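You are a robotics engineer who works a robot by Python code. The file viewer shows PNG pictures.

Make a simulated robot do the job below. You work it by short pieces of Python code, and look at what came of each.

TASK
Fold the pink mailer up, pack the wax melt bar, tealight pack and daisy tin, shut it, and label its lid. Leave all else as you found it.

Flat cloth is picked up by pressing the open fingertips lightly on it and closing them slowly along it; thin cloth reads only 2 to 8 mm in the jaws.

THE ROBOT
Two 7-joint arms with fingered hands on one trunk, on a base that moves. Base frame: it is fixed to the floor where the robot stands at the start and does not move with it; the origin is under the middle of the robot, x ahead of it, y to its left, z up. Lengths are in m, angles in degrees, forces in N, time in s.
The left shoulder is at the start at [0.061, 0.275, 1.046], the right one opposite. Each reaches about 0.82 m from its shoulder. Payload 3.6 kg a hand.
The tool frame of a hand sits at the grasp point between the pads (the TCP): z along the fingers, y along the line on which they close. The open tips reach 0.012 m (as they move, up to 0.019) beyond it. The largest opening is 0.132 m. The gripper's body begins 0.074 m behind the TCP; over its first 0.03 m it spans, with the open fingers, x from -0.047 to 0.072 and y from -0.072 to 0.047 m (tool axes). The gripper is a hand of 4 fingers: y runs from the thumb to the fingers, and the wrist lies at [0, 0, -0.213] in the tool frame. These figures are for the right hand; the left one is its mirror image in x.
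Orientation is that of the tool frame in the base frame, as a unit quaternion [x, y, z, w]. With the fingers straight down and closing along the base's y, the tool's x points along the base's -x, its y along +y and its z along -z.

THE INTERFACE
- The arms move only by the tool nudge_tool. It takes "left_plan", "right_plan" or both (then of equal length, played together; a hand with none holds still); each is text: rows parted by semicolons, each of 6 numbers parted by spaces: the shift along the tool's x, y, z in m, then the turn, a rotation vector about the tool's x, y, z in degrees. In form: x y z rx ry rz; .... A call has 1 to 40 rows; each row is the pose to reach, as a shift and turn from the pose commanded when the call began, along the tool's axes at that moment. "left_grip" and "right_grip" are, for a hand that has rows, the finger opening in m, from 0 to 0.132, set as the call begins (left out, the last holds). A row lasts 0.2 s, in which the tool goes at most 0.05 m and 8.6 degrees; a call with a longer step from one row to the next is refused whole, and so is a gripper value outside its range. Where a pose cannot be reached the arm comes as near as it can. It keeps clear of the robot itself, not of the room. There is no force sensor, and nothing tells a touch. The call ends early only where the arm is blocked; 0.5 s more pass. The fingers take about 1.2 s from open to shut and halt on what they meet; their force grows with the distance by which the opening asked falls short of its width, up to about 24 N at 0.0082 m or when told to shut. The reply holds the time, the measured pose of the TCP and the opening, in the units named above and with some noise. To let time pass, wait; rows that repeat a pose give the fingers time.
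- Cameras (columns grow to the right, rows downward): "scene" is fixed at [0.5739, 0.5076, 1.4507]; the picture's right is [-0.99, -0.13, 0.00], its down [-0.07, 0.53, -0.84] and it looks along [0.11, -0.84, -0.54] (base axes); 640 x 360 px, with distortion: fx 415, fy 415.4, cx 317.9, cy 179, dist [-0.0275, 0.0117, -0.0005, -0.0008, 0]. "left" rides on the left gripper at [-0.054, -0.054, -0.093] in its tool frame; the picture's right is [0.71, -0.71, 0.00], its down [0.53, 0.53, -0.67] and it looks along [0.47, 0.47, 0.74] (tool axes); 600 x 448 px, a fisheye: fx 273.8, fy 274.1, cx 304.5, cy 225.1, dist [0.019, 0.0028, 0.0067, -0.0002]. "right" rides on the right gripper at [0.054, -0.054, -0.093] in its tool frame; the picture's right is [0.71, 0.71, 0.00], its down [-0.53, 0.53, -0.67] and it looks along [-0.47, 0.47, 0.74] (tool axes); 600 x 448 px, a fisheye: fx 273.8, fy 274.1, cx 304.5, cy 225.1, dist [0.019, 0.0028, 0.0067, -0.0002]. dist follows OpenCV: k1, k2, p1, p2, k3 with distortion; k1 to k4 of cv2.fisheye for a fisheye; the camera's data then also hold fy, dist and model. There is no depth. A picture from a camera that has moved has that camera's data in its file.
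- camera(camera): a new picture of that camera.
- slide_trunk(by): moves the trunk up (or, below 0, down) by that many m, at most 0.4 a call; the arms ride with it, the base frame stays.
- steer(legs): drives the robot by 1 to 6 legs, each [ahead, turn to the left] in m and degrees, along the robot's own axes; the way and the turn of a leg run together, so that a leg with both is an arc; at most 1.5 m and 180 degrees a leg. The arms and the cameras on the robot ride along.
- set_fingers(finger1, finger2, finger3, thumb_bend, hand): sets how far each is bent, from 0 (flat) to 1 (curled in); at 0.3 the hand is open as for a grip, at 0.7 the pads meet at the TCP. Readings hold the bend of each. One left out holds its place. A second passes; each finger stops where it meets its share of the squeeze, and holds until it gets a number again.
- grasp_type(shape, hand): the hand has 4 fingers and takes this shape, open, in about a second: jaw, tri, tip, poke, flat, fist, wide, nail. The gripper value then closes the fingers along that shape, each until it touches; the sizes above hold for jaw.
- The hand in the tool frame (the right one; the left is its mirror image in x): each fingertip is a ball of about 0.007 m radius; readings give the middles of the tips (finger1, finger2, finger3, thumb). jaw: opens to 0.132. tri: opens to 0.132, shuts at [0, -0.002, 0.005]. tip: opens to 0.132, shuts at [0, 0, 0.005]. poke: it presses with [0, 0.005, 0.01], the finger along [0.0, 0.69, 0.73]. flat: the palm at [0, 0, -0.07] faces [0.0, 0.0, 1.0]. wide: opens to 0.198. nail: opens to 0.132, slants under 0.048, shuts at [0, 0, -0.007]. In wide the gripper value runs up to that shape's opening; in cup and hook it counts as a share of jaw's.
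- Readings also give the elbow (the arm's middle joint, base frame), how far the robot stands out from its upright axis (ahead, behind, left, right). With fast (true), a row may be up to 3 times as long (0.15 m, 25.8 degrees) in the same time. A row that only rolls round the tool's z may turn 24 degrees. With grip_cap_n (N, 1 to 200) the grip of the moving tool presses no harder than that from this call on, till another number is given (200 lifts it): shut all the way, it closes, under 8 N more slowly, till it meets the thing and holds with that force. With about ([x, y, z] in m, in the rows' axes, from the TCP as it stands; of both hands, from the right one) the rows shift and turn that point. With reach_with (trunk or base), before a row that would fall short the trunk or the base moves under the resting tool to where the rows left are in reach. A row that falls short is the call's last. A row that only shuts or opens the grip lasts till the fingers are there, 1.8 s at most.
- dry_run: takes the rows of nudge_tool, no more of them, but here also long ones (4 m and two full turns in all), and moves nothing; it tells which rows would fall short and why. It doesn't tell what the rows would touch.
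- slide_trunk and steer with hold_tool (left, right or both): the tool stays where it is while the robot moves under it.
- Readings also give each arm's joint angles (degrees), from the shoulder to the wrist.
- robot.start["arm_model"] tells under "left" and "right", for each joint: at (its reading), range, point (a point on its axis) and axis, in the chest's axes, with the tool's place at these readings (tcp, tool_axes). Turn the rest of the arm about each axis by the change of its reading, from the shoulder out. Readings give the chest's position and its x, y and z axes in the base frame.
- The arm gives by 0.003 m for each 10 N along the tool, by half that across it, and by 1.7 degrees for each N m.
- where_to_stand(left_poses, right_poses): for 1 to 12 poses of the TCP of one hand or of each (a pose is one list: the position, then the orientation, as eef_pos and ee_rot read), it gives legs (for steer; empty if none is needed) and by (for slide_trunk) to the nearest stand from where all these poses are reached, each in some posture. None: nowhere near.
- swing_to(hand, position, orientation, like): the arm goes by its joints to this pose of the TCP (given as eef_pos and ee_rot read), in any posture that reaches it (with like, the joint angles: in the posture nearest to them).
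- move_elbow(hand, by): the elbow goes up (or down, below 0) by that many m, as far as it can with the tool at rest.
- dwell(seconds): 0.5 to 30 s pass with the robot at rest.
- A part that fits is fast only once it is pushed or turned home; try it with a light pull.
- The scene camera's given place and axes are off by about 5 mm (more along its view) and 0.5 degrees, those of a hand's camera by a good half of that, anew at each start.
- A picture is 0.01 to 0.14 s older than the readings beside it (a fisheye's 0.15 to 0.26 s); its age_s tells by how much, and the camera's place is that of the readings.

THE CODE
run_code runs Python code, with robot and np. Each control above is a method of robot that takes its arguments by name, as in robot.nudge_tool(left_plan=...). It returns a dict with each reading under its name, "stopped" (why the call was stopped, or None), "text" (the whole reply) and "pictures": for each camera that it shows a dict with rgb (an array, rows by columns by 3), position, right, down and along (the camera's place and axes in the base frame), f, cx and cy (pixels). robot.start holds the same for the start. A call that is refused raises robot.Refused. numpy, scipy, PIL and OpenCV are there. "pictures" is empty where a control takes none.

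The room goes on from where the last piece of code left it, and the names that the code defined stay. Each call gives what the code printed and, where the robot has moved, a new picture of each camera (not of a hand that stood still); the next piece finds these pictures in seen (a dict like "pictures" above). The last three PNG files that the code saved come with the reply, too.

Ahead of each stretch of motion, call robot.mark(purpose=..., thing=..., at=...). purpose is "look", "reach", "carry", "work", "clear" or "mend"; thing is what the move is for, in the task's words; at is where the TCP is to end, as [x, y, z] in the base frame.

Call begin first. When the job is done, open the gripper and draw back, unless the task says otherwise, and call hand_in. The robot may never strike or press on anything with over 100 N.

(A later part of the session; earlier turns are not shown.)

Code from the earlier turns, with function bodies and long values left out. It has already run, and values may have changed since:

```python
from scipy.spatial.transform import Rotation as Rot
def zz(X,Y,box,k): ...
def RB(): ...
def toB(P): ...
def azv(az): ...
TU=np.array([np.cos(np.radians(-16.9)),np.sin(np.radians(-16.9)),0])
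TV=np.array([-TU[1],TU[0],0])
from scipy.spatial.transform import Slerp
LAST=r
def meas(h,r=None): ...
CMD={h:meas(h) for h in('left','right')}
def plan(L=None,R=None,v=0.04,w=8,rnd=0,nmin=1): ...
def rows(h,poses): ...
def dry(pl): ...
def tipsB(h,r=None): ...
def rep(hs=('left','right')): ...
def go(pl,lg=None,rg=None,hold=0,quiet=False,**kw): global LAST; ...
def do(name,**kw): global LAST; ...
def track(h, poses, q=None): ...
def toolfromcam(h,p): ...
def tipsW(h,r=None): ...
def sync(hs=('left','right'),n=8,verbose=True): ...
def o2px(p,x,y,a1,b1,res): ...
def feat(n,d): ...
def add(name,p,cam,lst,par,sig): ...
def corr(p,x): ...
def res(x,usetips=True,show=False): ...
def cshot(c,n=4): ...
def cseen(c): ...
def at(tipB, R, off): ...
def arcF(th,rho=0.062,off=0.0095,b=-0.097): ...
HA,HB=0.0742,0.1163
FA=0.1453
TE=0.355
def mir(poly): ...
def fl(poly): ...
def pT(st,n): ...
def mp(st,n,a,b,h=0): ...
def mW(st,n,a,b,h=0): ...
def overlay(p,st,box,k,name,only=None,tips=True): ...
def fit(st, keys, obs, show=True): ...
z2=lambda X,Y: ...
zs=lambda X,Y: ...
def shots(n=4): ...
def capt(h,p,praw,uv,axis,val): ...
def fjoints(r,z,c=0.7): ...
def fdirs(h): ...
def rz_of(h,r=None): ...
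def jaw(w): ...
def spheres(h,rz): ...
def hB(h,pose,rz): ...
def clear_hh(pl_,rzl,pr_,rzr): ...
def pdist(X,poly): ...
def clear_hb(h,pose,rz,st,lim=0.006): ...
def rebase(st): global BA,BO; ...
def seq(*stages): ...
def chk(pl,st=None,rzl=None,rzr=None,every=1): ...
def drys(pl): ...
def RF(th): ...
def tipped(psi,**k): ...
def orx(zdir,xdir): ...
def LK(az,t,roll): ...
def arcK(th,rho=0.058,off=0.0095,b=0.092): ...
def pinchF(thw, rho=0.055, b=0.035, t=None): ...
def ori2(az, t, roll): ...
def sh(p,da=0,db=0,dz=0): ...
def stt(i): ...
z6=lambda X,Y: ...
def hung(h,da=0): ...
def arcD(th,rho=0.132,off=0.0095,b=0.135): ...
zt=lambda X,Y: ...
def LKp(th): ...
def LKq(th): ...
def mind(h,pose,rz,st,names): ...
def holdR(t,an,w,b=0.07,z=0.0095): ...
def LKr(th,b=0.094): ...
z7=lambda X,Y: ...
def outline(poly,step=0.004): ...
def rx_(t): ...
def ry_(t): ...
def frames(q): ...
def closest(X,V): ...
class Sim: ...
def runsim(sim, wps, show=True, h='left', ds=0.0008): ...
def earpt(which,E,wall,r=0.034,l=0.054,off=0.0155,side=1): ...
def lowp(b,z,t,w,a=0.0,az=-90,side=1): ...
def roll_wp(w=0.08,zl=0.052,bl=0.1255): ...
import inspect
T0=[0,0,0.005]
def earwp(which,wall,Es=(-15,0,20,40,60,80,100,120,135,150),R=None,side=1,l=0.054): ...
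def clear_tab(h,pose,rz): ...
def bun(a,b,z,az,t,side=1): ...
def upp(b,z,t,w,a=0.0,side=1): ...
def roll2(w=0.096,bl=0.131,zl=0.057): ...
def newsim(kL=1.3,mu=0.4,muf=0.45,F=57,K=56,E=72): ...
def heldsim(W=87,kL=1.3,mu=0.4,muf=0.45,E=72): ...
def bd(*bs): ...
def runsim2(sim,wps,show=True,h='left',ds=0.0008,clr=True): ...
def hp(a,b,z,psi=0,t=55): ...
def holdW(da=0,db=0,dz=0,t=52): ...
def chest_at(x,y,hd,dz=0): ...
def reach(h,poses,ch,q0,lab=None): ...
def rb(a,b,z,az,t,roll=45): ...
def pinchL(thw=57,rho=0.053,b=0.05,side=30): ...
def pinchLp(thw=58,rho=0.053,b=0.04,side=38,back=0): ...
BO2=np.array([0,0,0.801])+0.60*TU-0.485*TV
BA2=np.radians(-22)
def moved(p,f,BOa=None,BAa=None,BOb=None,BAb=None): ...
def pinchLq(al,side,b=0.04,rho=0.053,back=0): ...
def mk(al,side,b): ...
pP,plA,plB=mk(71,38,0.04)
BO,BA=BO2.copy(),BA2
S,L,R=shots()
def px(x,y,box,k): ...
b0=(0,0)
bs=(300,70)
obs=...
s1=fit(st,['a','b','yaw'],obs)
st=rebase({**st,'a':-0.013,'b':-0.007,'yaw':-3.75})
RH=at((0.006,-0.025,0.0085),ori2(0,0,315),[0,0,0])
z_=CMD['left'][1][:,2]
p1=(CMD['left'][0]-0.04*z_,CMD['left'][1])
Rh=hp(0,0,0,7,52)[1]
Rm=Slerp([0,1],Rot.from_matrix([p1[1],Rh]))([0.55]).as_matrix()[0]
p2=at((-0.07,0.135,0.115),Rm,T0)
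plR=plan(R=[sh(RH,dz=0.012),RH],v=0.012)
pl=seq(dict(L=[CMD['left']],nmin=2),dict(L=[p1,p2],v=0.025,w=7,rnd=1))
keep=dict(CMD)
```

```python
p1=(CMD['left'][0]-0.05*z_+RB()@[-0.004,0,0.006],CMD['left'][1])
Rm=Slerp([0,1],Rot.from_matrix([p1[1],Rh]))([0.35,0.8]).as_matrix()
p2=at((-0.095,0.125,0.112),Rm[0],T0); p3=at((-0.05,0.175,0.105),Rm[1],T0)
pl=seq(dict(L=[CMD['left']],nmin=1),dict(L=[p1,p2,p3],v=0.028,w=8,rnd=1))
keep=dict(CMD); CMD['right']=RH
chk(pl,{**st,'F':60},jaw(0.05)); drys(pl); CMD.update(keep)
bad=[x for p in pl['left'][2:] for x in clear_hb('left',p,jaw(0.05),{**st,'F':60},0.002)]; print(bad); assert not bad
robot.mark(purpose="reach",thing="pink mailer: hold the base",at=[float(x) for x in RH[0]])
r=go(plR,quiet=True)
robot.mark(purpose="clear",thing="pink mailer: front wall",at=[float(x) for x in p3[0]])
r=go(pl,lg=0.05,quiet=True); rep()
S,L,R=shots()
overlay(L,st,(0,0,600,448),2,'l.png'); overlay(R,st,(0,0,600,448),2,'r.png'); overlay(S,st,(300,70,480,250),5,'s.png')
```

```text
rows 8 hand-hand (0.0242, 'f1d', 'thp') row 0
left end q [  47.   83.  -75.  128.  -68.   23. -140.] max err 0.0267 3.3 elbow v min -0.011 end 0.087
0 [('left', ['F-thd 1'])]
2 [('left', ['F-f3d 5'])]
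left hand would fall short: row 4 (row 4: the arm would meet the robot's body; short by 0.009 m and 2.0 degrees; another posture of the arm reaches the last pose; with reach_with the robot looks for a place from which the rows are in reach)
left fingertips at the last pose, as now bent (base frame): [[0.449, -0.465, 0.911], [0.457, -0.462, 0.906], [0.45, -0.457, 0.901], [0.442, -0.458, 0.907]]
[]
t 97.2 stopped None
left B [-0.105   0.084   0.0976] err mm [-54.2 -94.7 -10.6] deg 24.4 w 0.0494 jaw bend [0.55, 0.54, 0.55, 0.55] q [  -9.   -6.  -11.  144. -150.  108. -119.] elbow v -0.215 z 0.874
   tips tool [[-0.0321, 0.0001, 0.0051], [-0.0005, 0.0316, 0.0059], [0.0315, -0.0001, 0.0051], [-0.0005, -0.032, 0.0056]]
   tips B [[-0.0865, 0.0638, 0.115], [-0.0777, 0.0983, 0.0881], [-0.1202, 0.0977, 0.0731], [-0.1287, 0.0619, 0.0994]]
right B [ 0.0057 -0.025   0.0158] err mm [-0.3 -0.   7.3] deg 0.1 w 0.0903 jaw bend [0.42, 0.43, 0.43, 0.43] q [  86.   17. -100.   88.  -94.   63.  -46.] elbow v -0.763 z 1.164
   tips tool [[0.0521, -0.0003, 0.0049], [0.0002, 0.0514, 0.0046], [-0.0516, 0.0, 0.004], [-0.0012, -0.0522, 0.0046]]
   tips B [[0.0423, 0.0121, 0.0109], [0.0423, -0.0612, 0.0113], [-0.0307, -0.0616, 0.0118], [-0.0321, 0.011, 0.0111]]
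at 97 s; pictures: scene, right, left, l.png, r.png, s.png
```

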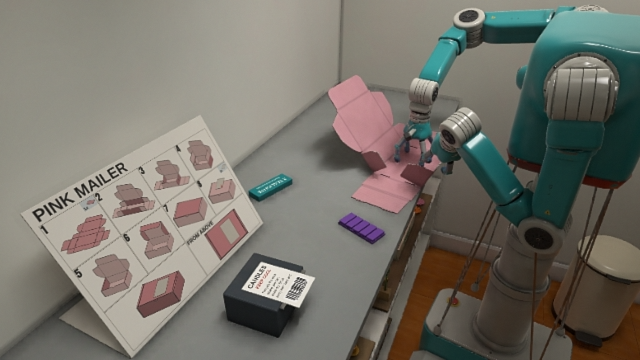

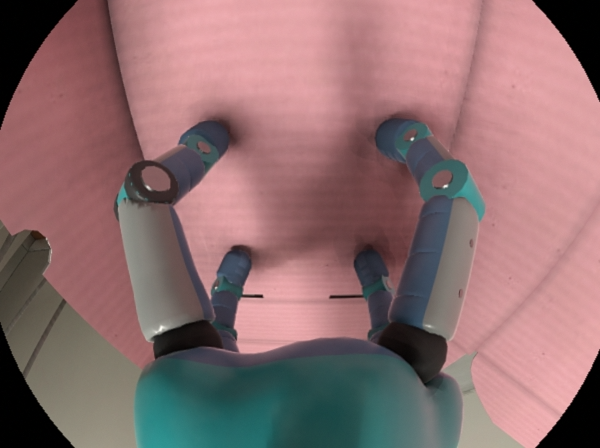

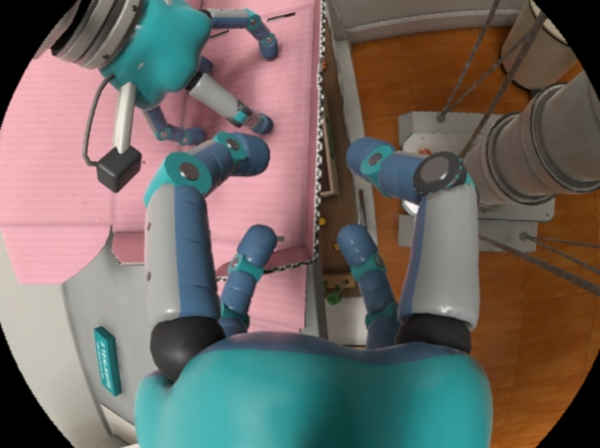

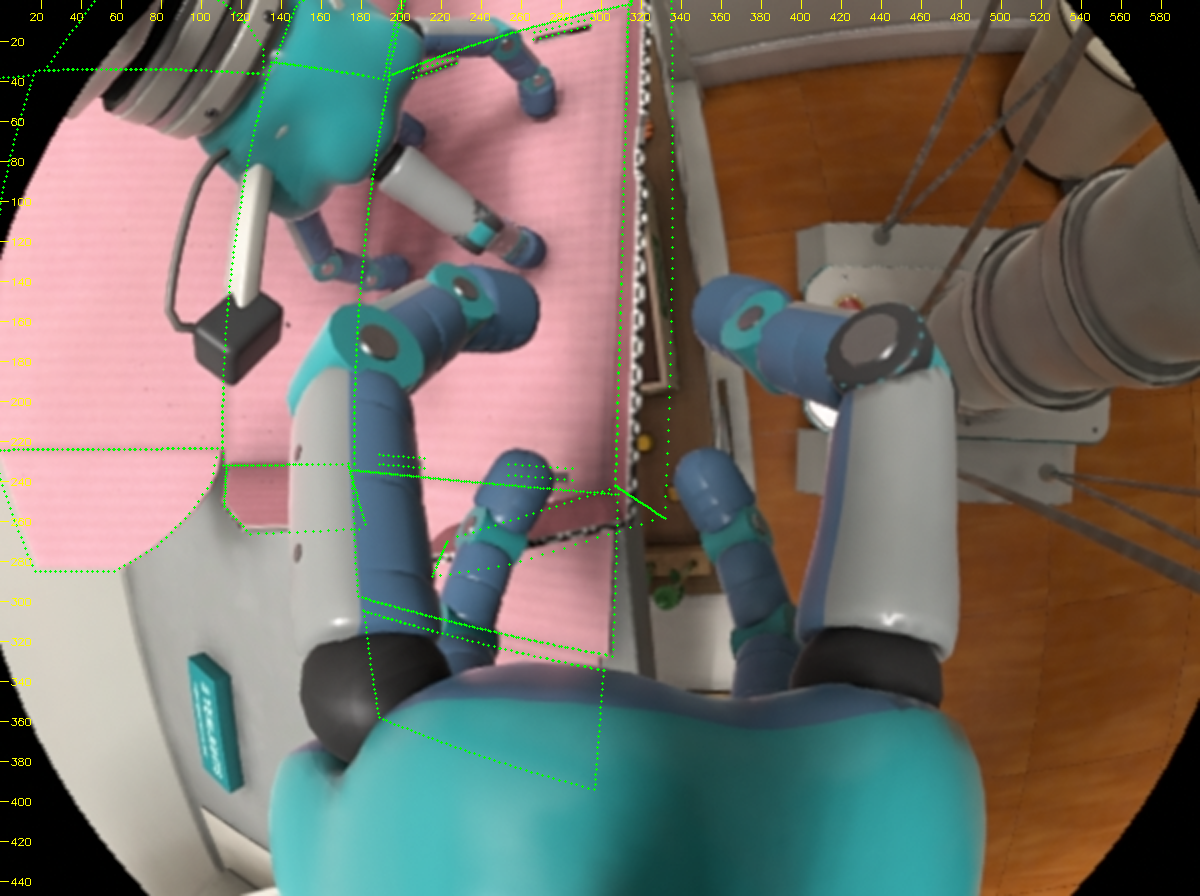

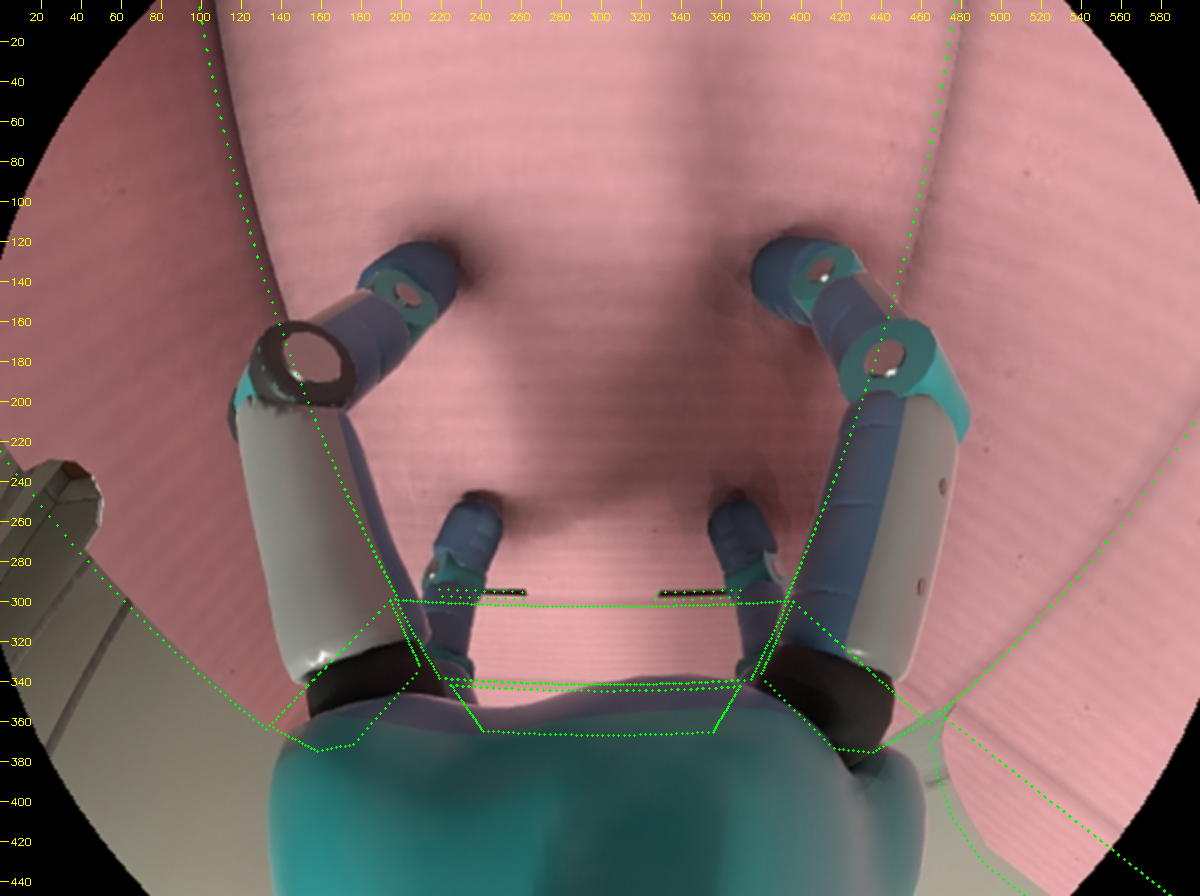

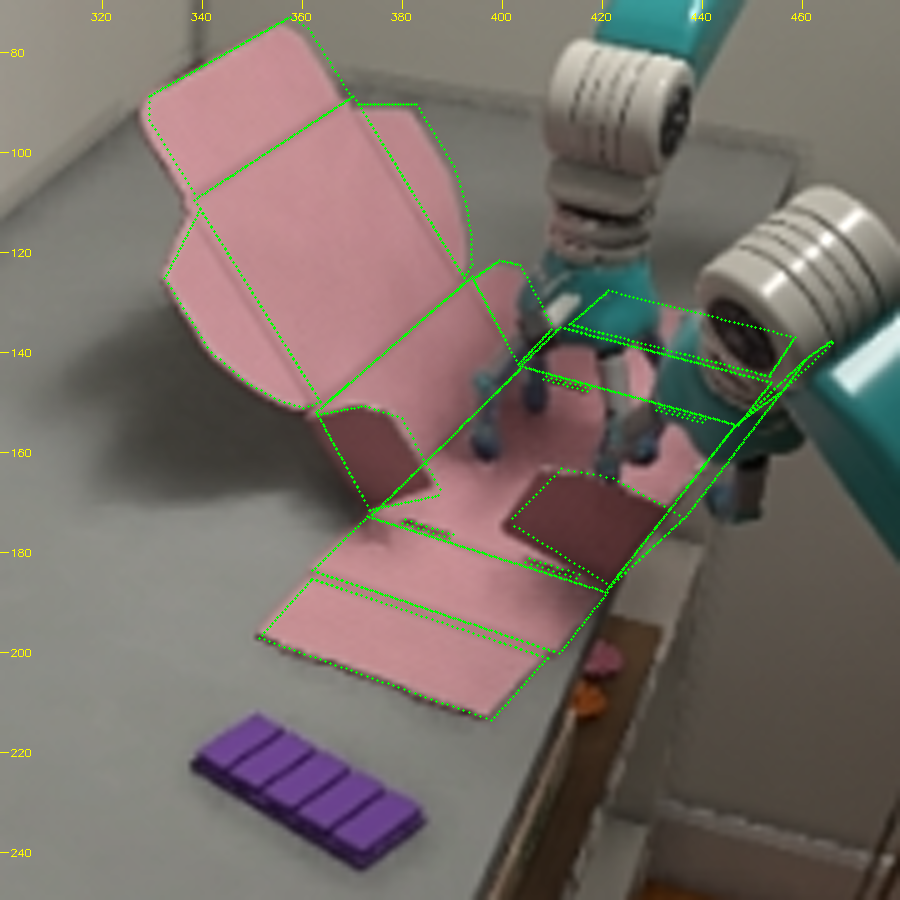

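```python
print(LAST['text'][:900])
CMD['left']=meas('left'); sync(('left',))
print(toB(CMD['left'][0]).round(4),LAST['left_elbow'],np.array(LAST['left_elbow'])@TU)
obs=[(L,'F',(-FA,0.1),(-FA,-0.1),z2(636,400)),(L,'F',(-FA,0.1),(-FA,-0.1),z2(645,40)),(R,'F',(-FA,0.1),(-FA,-0.1),z2(87,552)),(R,'F',(-FA,0.1),(-FA,-0.1),z2(200,655))]
s1=fit(st,['F'],obs[:2]); s1=fit(st,['F'],obs[2:3])
obs=[(S,'T',TE,0.06,zz(172,78,bs,5)),(S,'DL',0.2613,0.167,zz(163,274,bs,5))]
s2=fit(st,['K'],obs[1:])
def ok(pl,**kw):
    r=robot.dry_run(**{h+'_plan':rows(h,p[:40]) for h,p in pl.items()},**kw)
    good='every row is in reach' in r['text']
    if not good: print([l[:260] for l in r['text'].split('\n') if 'fingertips' not in l])
    return good
```

```text
clock: 97.2
left_eef_pos: [0.3604, -0.5188, 0.8986]
left_ee_rot: [0.574, 0.732, -0.292, 0.221]
left_gripper_width: 0.0494
left_shape: jaw
left_bend: [0.55, 0.54, 0.55, 0.55]
left_fingertips: [[-0.0321, 0.0001, 0.0051], [-0.0005, 0.0316, 0.0059], [0.0315, -0.0001, 0.0051], [-0.0005, -0.032, 0.0056]]
left_joint angles: [-9.2, -6.1, -11.1, 143.6, -149.6, 108.5, -118.6]
left_elbow: [0.1602, -0.2735, 0.8744]
left hand out of reach, approached as far as the arm can: row 4 (row 4: the arm would meet the robot's body; short by 0.011 m and 2.0 degrees)
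right_eef_pos: [0.4127, -0.6651, 0.8168]
right_ee_rot: [0.986, 0.168, 0.0, 0.001]
right_gripper_width: 0.0903
right_shape: jaw
right_bend: [0.42, 0.43, 0.43, 0.43]
right_fingertips: [[0.0521, -0.0003, 0.0049], [0.0002, 0.0514, 0.0046], [-0.0516, 0.0, 0.004], [-0.0012, -0.0522, 0.0046]]
right_joint angles: [86.3, 17.4, -100.0, 87.5, -93.8, 62.7, -46
left sync mm [-0.4  1.9 -1.8] deg [-0.04  0.28 -0.06] rms 0.00026 tip corr 0.0008
[-0.1053  0.086   0.0958] [0.1602, -0.2735, 0.8744] 0.23278858611515077
{'F': 66.3} res [0.4 0.5]
{'F': 53.3} res [0.]
{'K': 54.1} res [1.]
at 97 s; pictures: scene
```

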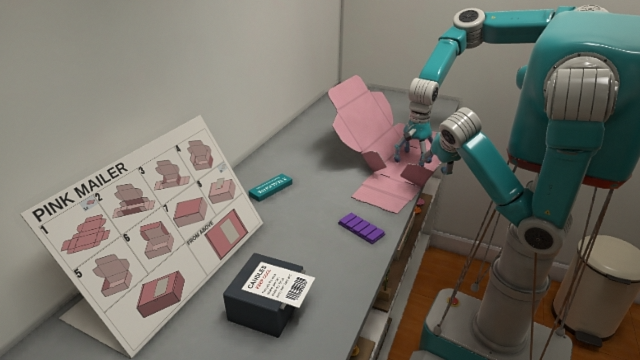

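```python
st['F']=66
Rh=hp(0,0,0,7,52)[1]
for mid in[(-0.07,0.11,0.112),(-0.06,0.12,0.115)]:
    Rm=Slerp([0,1],Rot.from_matrix([CMD['left'][1],Rh]))([0.5]).as_matrix()[0]
    pl=plan(L=[at(mid,Rm,T0),at((-0.015,0.172,0.10),Rh,T0)],v=0.025,w=7,rnd=1)
    print(mid,ok(pl)); chk(pl,st,jaw(0.05))
rzo=bd(0.6,0,0.68,0)
def holdW(da=0,db=0,dz=0,t=52):
    H=lambda a,b,z,psi=0: hp(a+da,b+db,z+dz,psi,t)
    return [(H(-0.003,0.15,0.042,5),rzo,''),(H(-0.002,0.128,0.036,5),rzo,'in'),(H(0.011,0.116,0.035,4),rzo,'back'),(H(0.011,0.109,0.035,0),rzo,'yaw'),(H(0.0,0.108,0.039,0),rzo,'mid'),
   (H(0.0,0.108,0.039,0),bd(0.6,0.08,0.62,0.08),'c1'),(H(0.0,0.108,0.039,0),bd(0.6,0.12,0.62,0.12),'c2')]
for e in[(0,0,0),(-0.003,0.002,0.0),(0.003,-0.002,0.0)]:
    print(e); lg_=runsim2(newsim(F=66,K=54),holdW(*e))
```

```text
(-0.07, 0.11, 0.112) True
rows 6 hand-hand (0.0514, 'f1d', 'cam') row 2
left end q [  10.   40.  -10.  115.  -94.   79. -141.] max err 0.0 0.0 elbow v min -0.145 end 0.000
0 [('left', ['F-f3d 3', 'FL-f3d 4'])]
1 [('left', ['FL-f3d 4'])]
(-0.06, 0.12, 0.115) True
rows 6 hand-hand (0.0511, 'f1d', 'cam') row 2
left end q [  10.   40.  -10.  115.  -94.   79. -141.] max err 0.0 0.0 elbow v min -0.146 end 0.000
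0 [('left', ['F-f3d 3', 'FL-f3d 4'])]
1 [('left', ['FL-f3d 5'])]
(0, 0, 0)
in [66, 54, 72, 72, 0, 0, 0] F [-0. -0. -0.] max 0.0 tab [0.266  0.0027]  ['base-f3d 8']
back [84, 54, 72, 72, 0, 0, 0] F [ 2.4 -3.2  0. ] max 4.6 tab [0.266  0.0027] th>F 2.0 th>FL 2.0 ['base-f3d 6']
yaw [85, 59, 72, 72, 0, 0, 0] F [ 2.1 -4.5  0.3] max 5.7 tab [0.266  0.0027] th>F 2.0 f2>K 0.7 th>FL 2.0 f2>KL 0.7 ['base-f3d 5']
mid [74, 73, 72, 72, 0, 0, 0] F [-1.3 -4.7  0.7] max 5.2 tab [0.266  0.0027] th>F 0.7 f2>K 2.1 th>FL 0.7 f2>KL 2.1 []
c1 [81, 81, 72, 72, -1, 1, 1] F [-1.  -6.8 -4.4] max 8.8 tab [0.266  0.0027] th>F 1.9 f2>K 2.9 th>FL 1.9 f2>KL 2.9 f3>OL 3.2 t 0.1 ['base-f3d 1']
c2 [86, 86, 72, 72, -1, 1, 1] F [-0.9 -5.9 -4.3] max 10.0 tab [0.266  0.0027] th>F 1.8 f2>K 2.6 th>FL 2.0 f2>KL 2.7 f3>OL 3.2 t 0.1 ['base-f3d 1']
(-0.003, 0.002, 0.0)
in [66, 54, 72, 72, 0, 0, 0] F [-0. -0. -0.] max 0.0 tab [0.266  0.0027]  []
back [78, 54, 72, 72, 0, 0, 0] F [ 1.7 -2.7 -0. ] max 3.5 tab [0.266  0.0027] th>F 1.7 th>FL 1.7 ['base-f3d 6']
yaw [79, 60, 72, 72, 0, 0, 0] F [ 1.2 -4.8  0.2] max 6.1 tab [0.266  0.0027] th>F 2.0 f2>K 0.7 th>FL 2.0 f2>KL 0.7 ['base-f3d 5']
mid [69, 75, 72, 72, 0, 0, 0] F [-1.8 -3.5  0.4] max 4.1 tab [0.266  0.0027] th>F 0.2 f2>K 1.9 th>FL 0.2 f2>KL 2.0 []
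c1 [76, 82, 72, 72, -1, 1, 1] F [-1.9 -4.3 -3.8] max 6.3 tab [0.266  0.0027] th>F 1.0 f2>K 2.6 th>FL 1.0 f2>KL 2.6 f3>OL 3.0 t 0.2 ['base-f3d 2']
c2 [81, 88, 72, 72, -1, 1, 1] F [-1.8 -6.9 -4.4] max 9.7 tab [0.266  0.0027] th>F 1.8 f2>K 3.3 th>FL 1.8 f2>KL 3.3 f3>OL 3.0 t 0.2 ['base-f3d 2']
(0.003, -0.002, 0.0)
in [66, 54, 72, 72, 0, 0, 0] F [-0. -0. -0.] max 0.0 tab [0.266  0.0027]  ['base-f3d 7']
back [90, 54, 72, 72, 0, 0, 0] F [ 3.2 -3.8 -0.2] max 5.3 tab [0.266  0.0027] th>F 2.6 th>FL 2.6 ['base-f3d 5']
yaw [91, 58, 72, 72, 0, 0, 0] F [ 2.9 -5.3  0.1] max 7.7 tab [0.266  0.0027] th>F 2.9 f2>K 0.4 th>FL 2.9 f2>KL 0.4 ['base-f3m 4']
mid [79, 72, 72, 72, 0, 0, 0] F [-0.5 -4.7  0.9] max 5.0 tab [0.266  0.0027] th>F 1.0 f2>K 2.0 th>FL 1.1 f2>KL 2.1 []
c1 [87, 79, 72, 72, -1, 1, 1] F [-0.2 -4.7 -4.3] max 9.4 tab [0.266  0.0027] th>F 1.9 f2>K 2.1 th>FL 1.9 f2>KL 2.0 f3>OL 3.5 t 0.1 ['base-f3d 1']
c2 [92, 83, 72, 72, -1, 1, 1] F [ -3.9 -15.   -4.2] max 17.4 tab [0.266  0.0027] th>F 3.0 f2>K 7.7 th>FL 3.0 f3>KL 4.4 f2>KL 7.6 f3>OL 3.5 t 0.1 ['base-f3d 1']
at 97 s; pictures: scene
```

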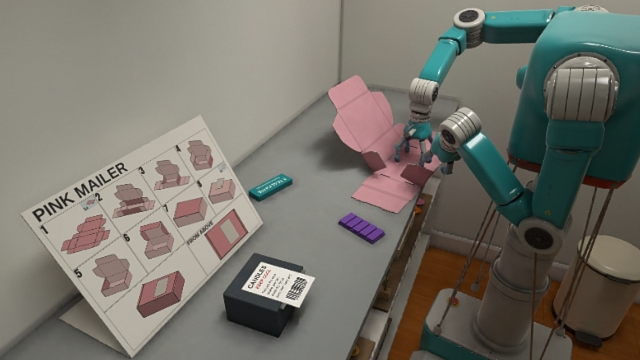

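```python
Rh=hp(0,0,0,5,52)[1]
Rm=Slerp([0,1],Rot.from_matrix([CMD['left'][1],Rh]))([0.15,0.5]).as_matrix()
pl=plan(L=[at((-0.092,0.093,0.108),Rm[0],T0),at((-0.06,0.125,0.115),Rm[1],T0),hp(-0.006,0.185,0.085,5,52)],v=0.025,w=7.5,rnd=1)
chk(pl,st,jaw(0.05)); assert ok(pl)
print(clear_hb('left',pl['left'][-1],rzo,st,0.012))
robot.mark(purpose="reach",thing="pink mailer: hold front and back wall upright",at=[float(x) for x in hp(0,0.108,0.039,0,52)[0]])
r=go(pl,quiet=True)
r=do('set_fingers',finger1=0.6,finger2=0.0,finger3=0.68,thumb_bend=0.0,hand='left')
rep(('left',))
S,L,R=shots()
overlay(L,st,(0,0,600,448),2,'l.png'); overlay(S,st,(300,70,480,250),5,'s.png')
```

```text
rows 7 hand-hand (0.0516, 'f1d', 'cam') row 3
left end q [  12.   40.  -14.  109.  -93.   76. -147.] max err 0.0 0.0 elbow v min -0.148 end -0.001
[]
t 100.3 stopped None
left B [-0.0044  0.1746  0.078 ] err mm [ 0.7 -0.2  1. ] deg 0.2 w 0.0702 fingers bend [0.6, 0.34, 0.64, 0.37] q [  10.   23.    1.  110. -104.   95. -150.] elbow v -0.076 z 0.906
   tips tool [[-0.0228, -0.0004, 0.0061], [0.0001, 0.0663, 0.0046], [0.0149, 0.0001, 0.0069], [-0.0003, -0.0817, -0.0021]]
   tips B [[-0.0033, 0.1558, 0.0922], [0.0619, 0.1767, 0.0753], [-0.0046, 0.1783, 0.062], [-0.086, 0.1692, 0.0793]]
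at 100 s; pictures: scene, left, l.png, s.png
```

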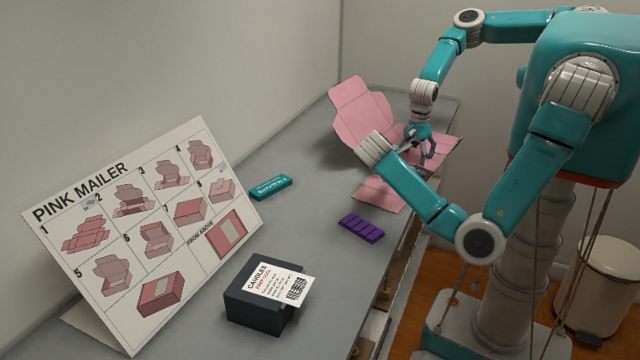

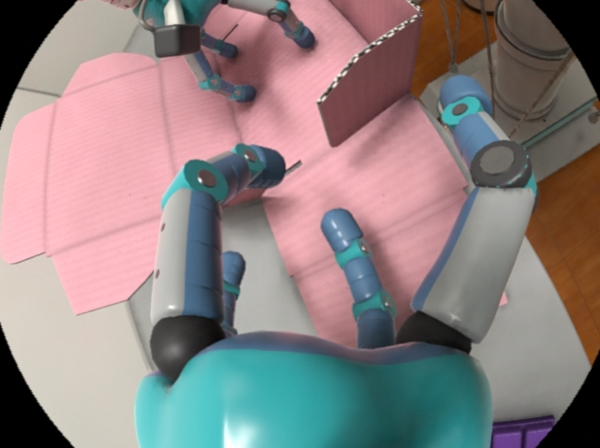

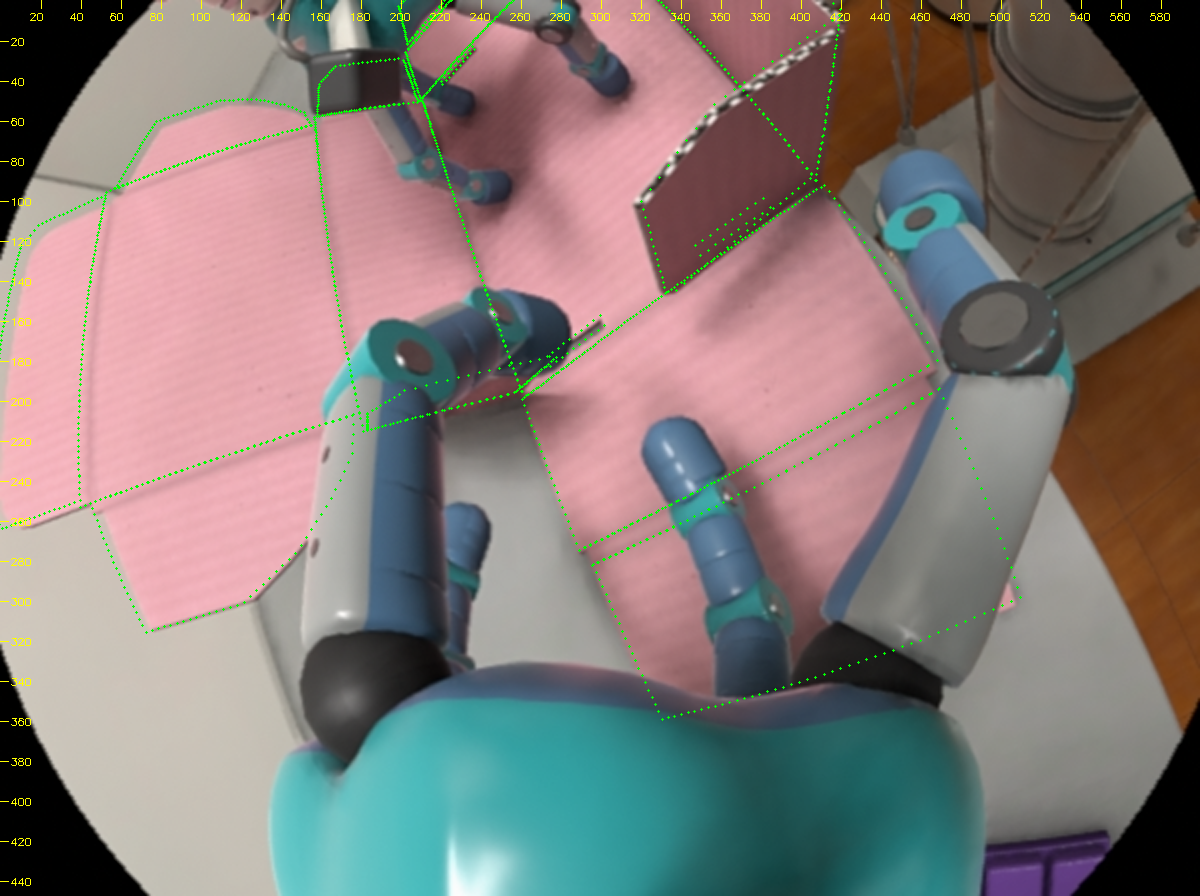

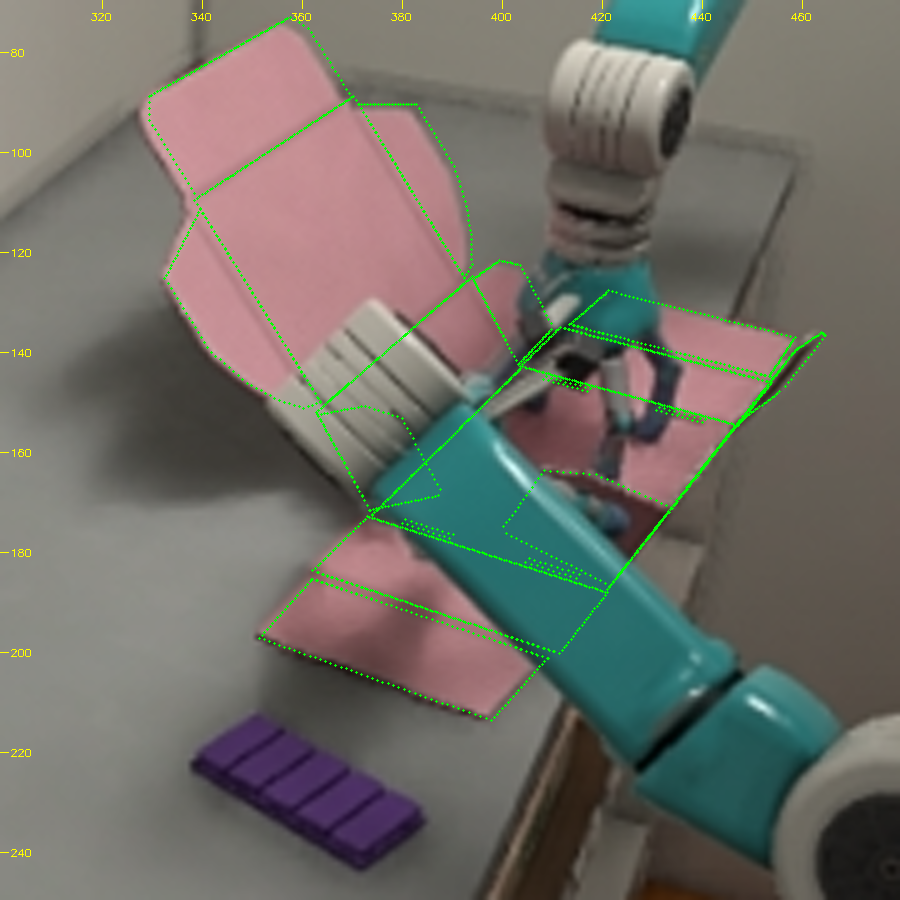

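```python
pl=plan(L=[hp(-0.004,0.16,0.055,5,52),hp(-0.002,0.135,0.038,5,52)],v=0.014,rnd=1)
chk(pl,st,rzo); assert ok(pl)
r=go(pl); 
S,L,R=shots()
overlay(L,st,(0,0,600,448),2,'l.png')
```

```text
rows 5 hand-hand (0.0416, 'f1m', 'cam') row 4
left end q [  13.   34.  -22.  105. -100.   71. -149.] max err 0.0 0.0 elbow v min -0.056 end -0.035
t 101.7 stopped None
left B [-0.0028  0.1238  0.0306] err mm [-1.7 -1.   0.6] deg 0.2 w 0.0913 fingers bend [0.6, 0.06, 0.68, 0.06] q [   9.   18.   -7.  105. -112.   88. -154.] elbow v -0.102 z 0.889
   tips tool [[-0.0228, -0.0004, 0.0061], [-0.0003, 0.0957, -0.0104], [0.0099, -0.0001, 0.0059], [0.0005, -0.1023, -0.0148]]
   tips B [[-0.0016, 0.105, 0.0448], [0.0919, 0.1399, 0.0375], [-0.003, 0.1252, 0.0192], [-0.1057, 0.1271, 0.039]]
at 102 s; pictures: scene, left, l.png
```

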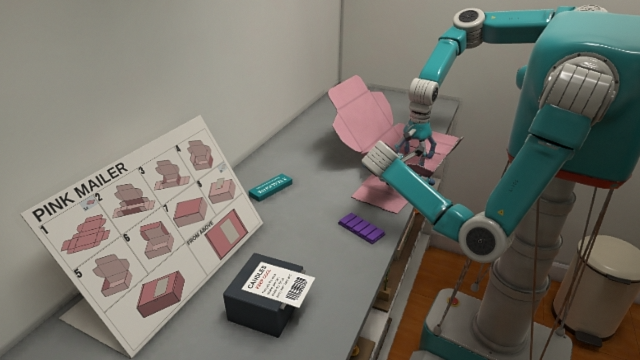

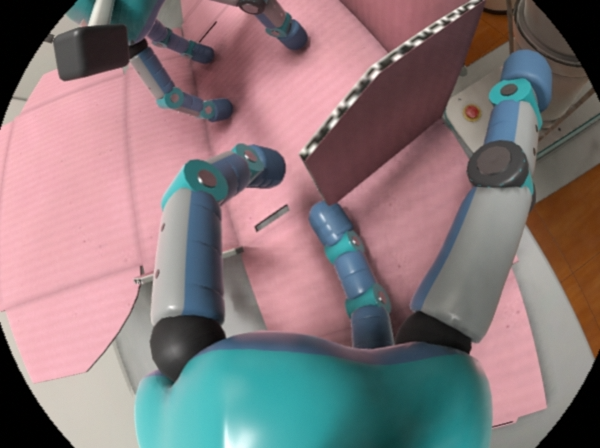

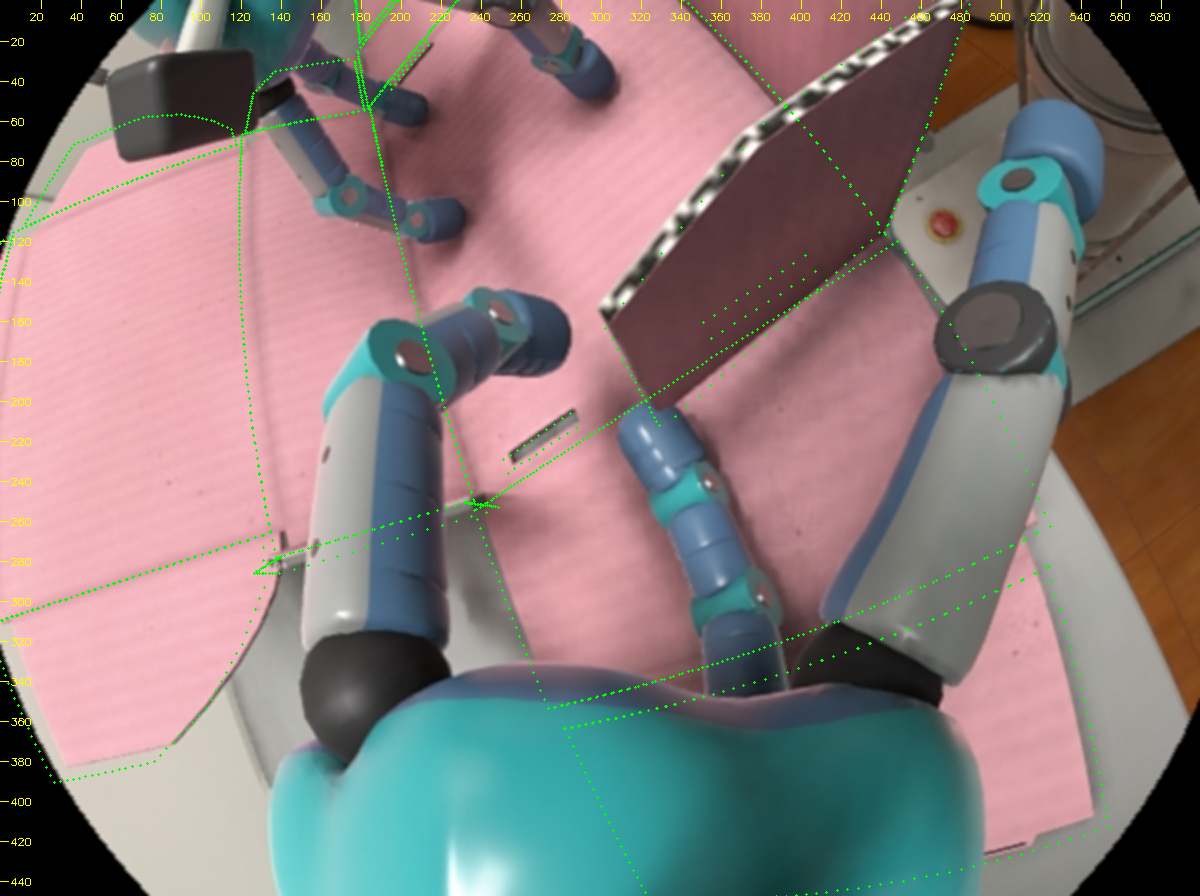

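```python
print(np.array(LAST['left_elbow'])@TU,LAST['left_elbow'])
rzm=rz_of('left'); print(rzm)
H=lambda a,b,z,psi=0: hp(a,b,z,psi,52)
wp=[H(0.003,0.124,0.036,5),H(0.004,0.117,0.035,5),H(0.015,0.116,0.035,4),H(0.015,0.109,0.035,0),H(0.003,0.108,0.039,0)]
for e in[(0,0,0),(-0.002,-0.002,0.001),(0.002,0.002,0.001)]:
    print(e); lg_=runsim2(newsim(F=66,K=54),[(sh(CMD['left'],*e),rzm,'')]+[(sh(p,*e),rzm,str(i)) for i,p in enumerate(wp)])
pl=plan(L=wp,v=0.006,w=3); print(ok(pl),len(pl['left']),clear_hh(wp[-1],rzm,CMD['right'],jaw(0.09)))
s_={**st,'K':90,'F':90}; print(clear_hb('right',meas('right'),jaw(0.09),s_,0.015))
```

```text
0.35182406858661636 [0.307, -0.1998, 0.8893]
[(0.0228, 0.0061), (0.0957, -0.0104), (0.0099, 0.0059), (0.1023, -0.0148)]
(0, 0, 0)
0 [66, 54, 72, 72, 0, 0, 0] F [-0. -0. -0.] max 0.0 tab [0.266  0.0027]  ['base-f3d 7']
1 [73, 54, 72, 72, 0, 0, 0] F [ 0.8 -1.1  0.2] max 2.1 tab [0.266  0.0027] th>F 0.7 th>FL 0.7 ['base-f3d 6']
2 [87, 54, 72, 72, 0, 0, 0] F [ 2.7 -0.9 -0.5] max 2.9 tab [0.266  0.0027] th>F 1.4 th>FL 1.4 ['base-f3d 6']
3 [87, 59, 72, 72, 0, 0, 0] F [ 2.4 -2.2 -0.2] max 3.7 tab [0.266  0.0027] th>F 1.5 f2>K 0.5 th>FL 1.5 f2>KL 0.5 ['base-f3m 6']
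4 [74, 74, 72, 72, 0, 0, 0] F [-1.4 -3.4  0.6] max 3.7 tab [0.266  0.0027] th>F 0.7 f2>K 1.5 th>FL 0.8 f2>KL 1.6 []
(-0.002, -0.002, 0.001)
0 [66, 54, 72, 72, 0, 0, 0] F [-0. -0. -0.] max 0.0 tab [0.266  0.0027]  []
1 [73, 53, 72, 74, 0, 0, 0] F [ 0.7 -2.8  0. ] max 3.5 tab [0.266  0.0027] th>F 1.0 th>FL 1.0 f2>KL 0.9 ['base-f3d 7']
2 [86, 54, 72, 72, 0, 0, 0] F [ 2.5 -0.8 -0.7] max 5.2 tab [0.266  0.0027] th>F 1.4 th>FL 1.4 ['base-f3d 7']
3 [87, 63, 72, 72, 0, 0, 0] F [ 1.8 -5.4 -0.3] max 6.4 tab [0.266  0.0027] th>F 1.9 f2>K 1.4 th>FL 2.0 f2>KL 1.4 ['base-f3m 6']
4 [75, 78, 72, 72, 0, 0, 0] F [-1.3 -5.4  1.6] max 7.2 tab [0.266  0.0027] th>F 0.6 f2>K 2.7 th>FL 0.6 f2>KL 2.6 []
(0.002, 0.002, 0.001)
0 [66, 54, 72, 72, 0, 0, 0] F [-0. -0. -0.] max 0.0 tab [0.266  0.0027]  []
1 [73, 54, 72, 72, 0, 0, 0] F [ 0.8 -2.7  0.1] max 3.0 tab [0.266  0.0027] th>F 1.4 th>FL 1.4 ['base-f3d 7']
2 [88, 54, 72, 72, 0, 0, 0] F [ 2.9 -0.4 -0.4] max 3.0 tab [0.266  0.0027] th>F 1.5 th>FL 1.5 ['base-f3d 7']
3 [88, 56, 72, 72, 0, 0, 0] F [ 2.8 -1.  -0.3] max 3.0 tab [0.266  0.0027] th>F 1.6 f2>K 0.2 th>FL 1.6 f2>KL 0.1 ['base-f3d 7']
4 [75, 70, 72, 72, 0, 0, 0] F [-1.  -2.9  0.6] max 3.6 tab [0.266  0.0027] th>F 0.8 f2>K 1.3 th>FL 0.8 f2>KL 1.3 []
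True 9 (0.0194, 'f1p', 'cam')
['base-f1d 1', 'base-f2d 1', 'base-f3d 1', 'base-thd 1', 'table-thd 3']
at 102 s; pictures: scene
```

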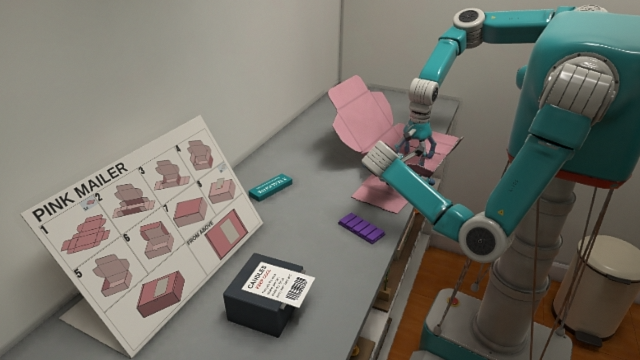

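```python
robot.mark(purpose="work",thing="pink mailer: raise front and back wall",at=[float(x) for x in wp[-1][0]])
r=go(pl)
S,L,R=shots()
s_={**st,'F':74,'K':74}
overlay(L,s_,(0,0,600,448),2,'l.png'); overlay(R,s_,(0,0,600,448),2,'r.png'); overlay(S,s_,(300,50,480,230),5,'s.png')
```

```text
t 104.0 stopped None
left B [0.0049 0.0994 0.032 ] err mm [1.9 1.6 1. ] deg 0.9 w 0.0876 fingers bend [0.6, 0.0, 0.68, 0.02] q [  13.   16.   -9.  101. -112.   90. -155.] elbow v -0.119 z 0.895
   tips tool [[-0.0228, -0.0004, 0.0061], [0.0001, 0.1013, -0.014], [0.0099, -0.0001, 0.0059], [-0.0006, -0.098, -0.0126]]
   tips B [[0.0048, 0.0806, 0.0463], [0.106, 0.112, 0.0405], [0.0048, 0.1008, 0.0206], [-0.0932, 0.1075, 0.0401]]
at 104 s; pictures: scene, left, l.png, r.png, s.png
```

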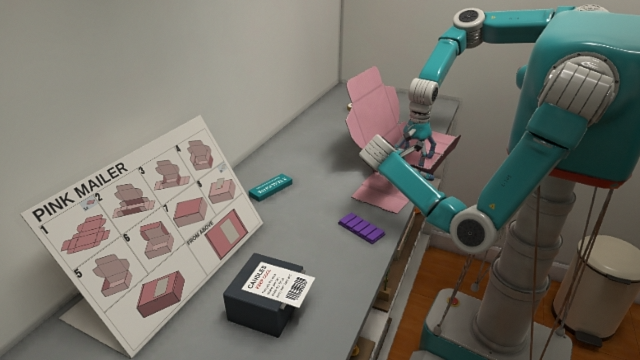

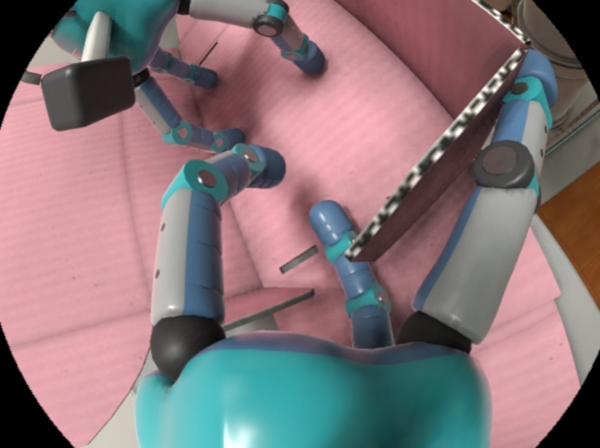

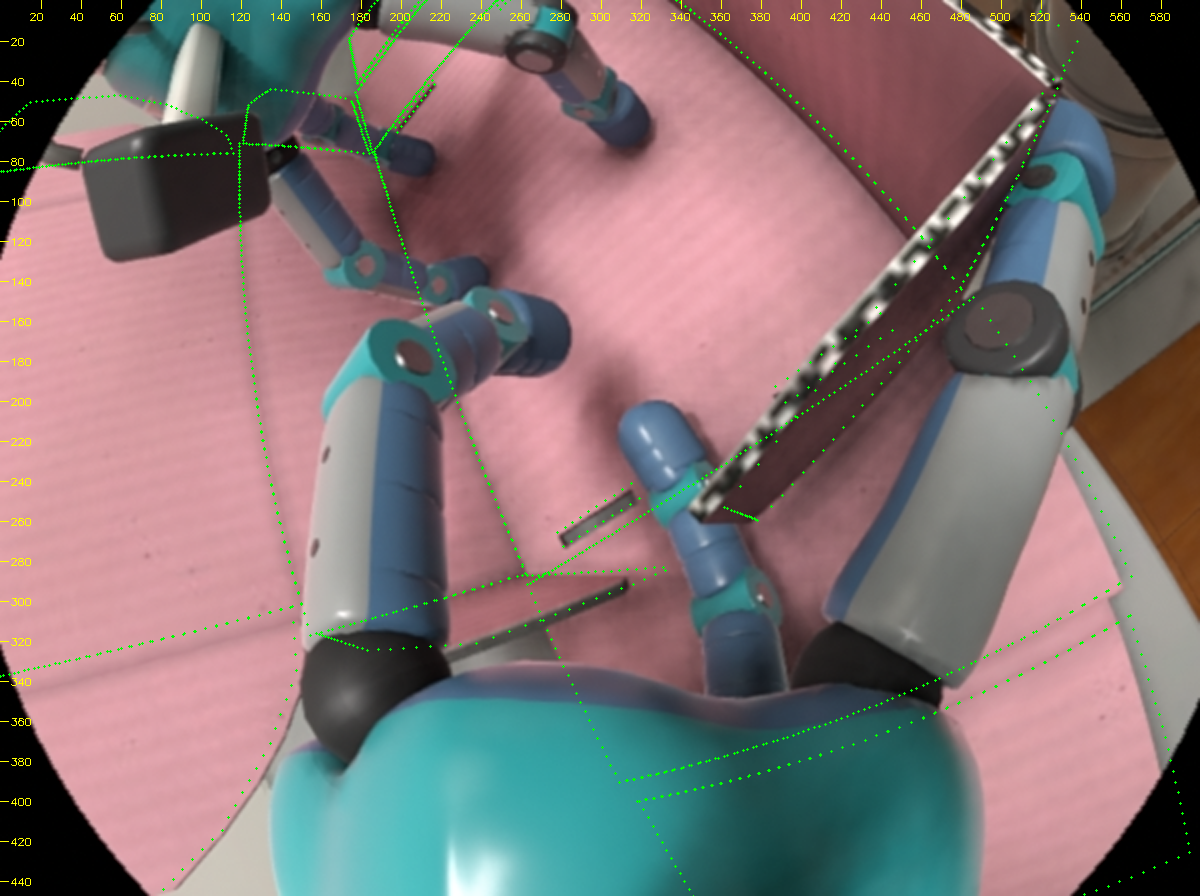

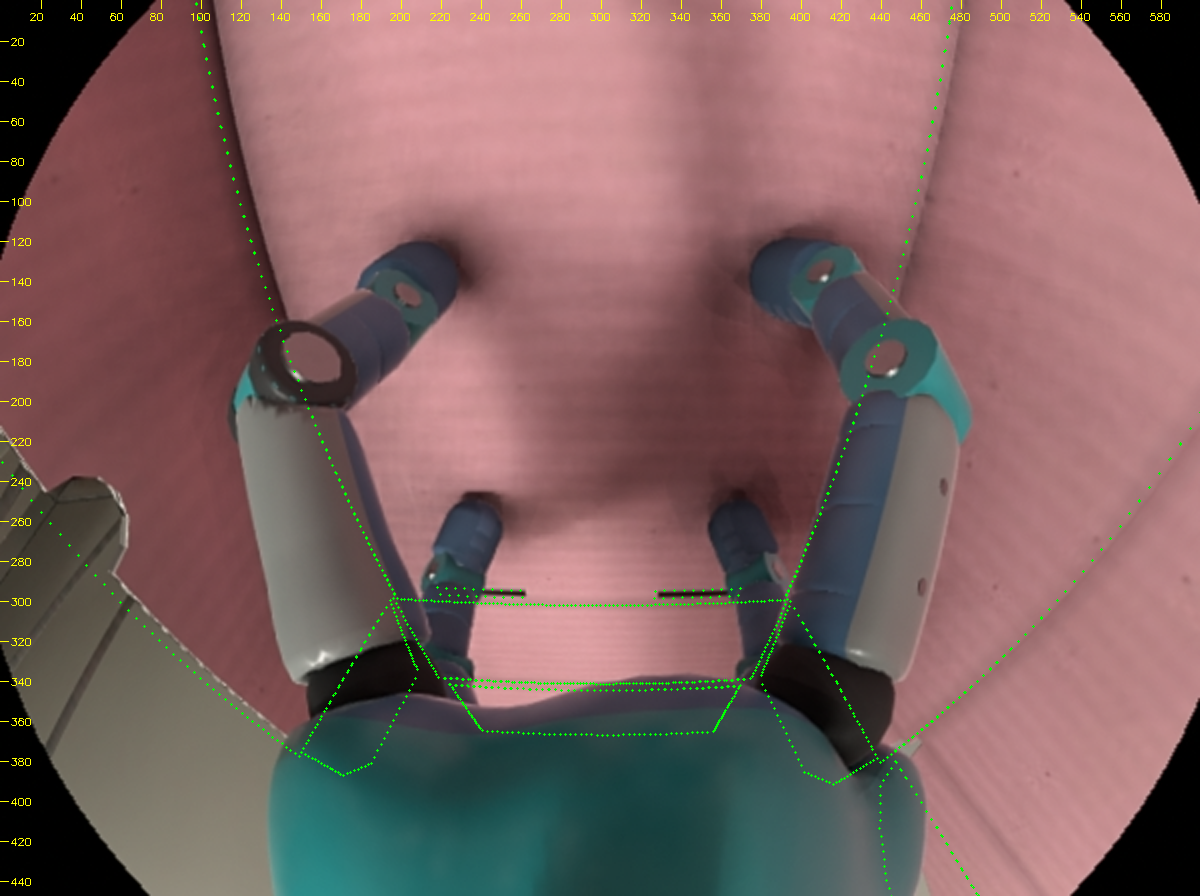

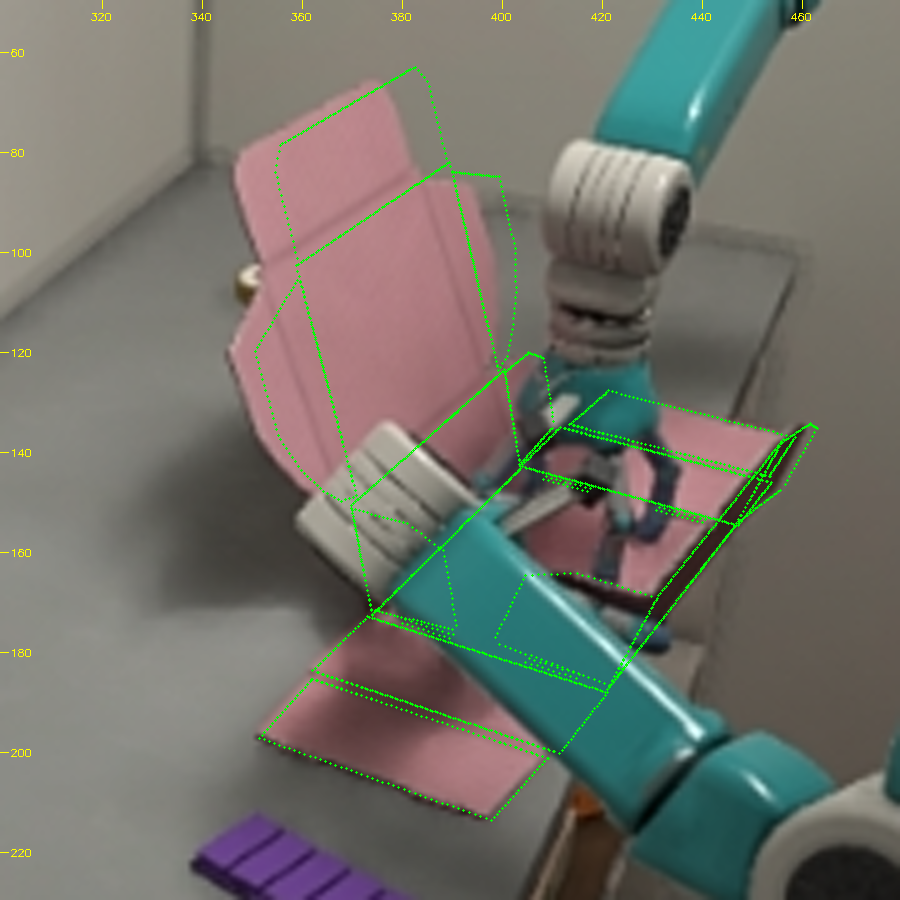

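```python
pl=plan(L=[H(-0.0005,0.1065,0.0385,-0.8)],v=0.003,w=3); assert ok(pl)
r=go(pl,quiet=True)
r=do('set_fingers',finger2=0.11,finger3=0.63,thumb_bend=0.11,hand='left'); rep(('left',))
S,L,R=shots()
s_={**st,'F':85,'K':85}
overlay(L,s_,(0,0,600,448),2,'l.png'); overlay(R,s_,(0,0,600,448),2,'r.png'); overlay(S,s_,(300,50,480,230),5,'s.png')
```

```text
t 106.0 stopped None
left B [-0.0005  0.1006  0.0316] err mm [0.2 4.3 1.1] deg 0.5 w 0.0791 fingers bend [0.6, 0.0, 0.63, 0.22] q [  13.   16.   -9.  101. -111.   90. -156.] elbow v -0.119 z 0.896
   tips tool [[-0.0228, -0.0004, 0.0061], [-0.0001, 0.0988, -0.0116], [0.0181, -0.0005, 0.0052], [-0.0001, -0.0914, -0.005]]
   tips B [[-0.001, 0.0818, 0.0459], [0.0984, 0.1089, 0.0387], [-0.0009, 0.1075, 0.0141], [-0.0918, 0.1053, 0.0348]]
at 106 s; pictures: scene, left, l.png, r.png, s.png
```

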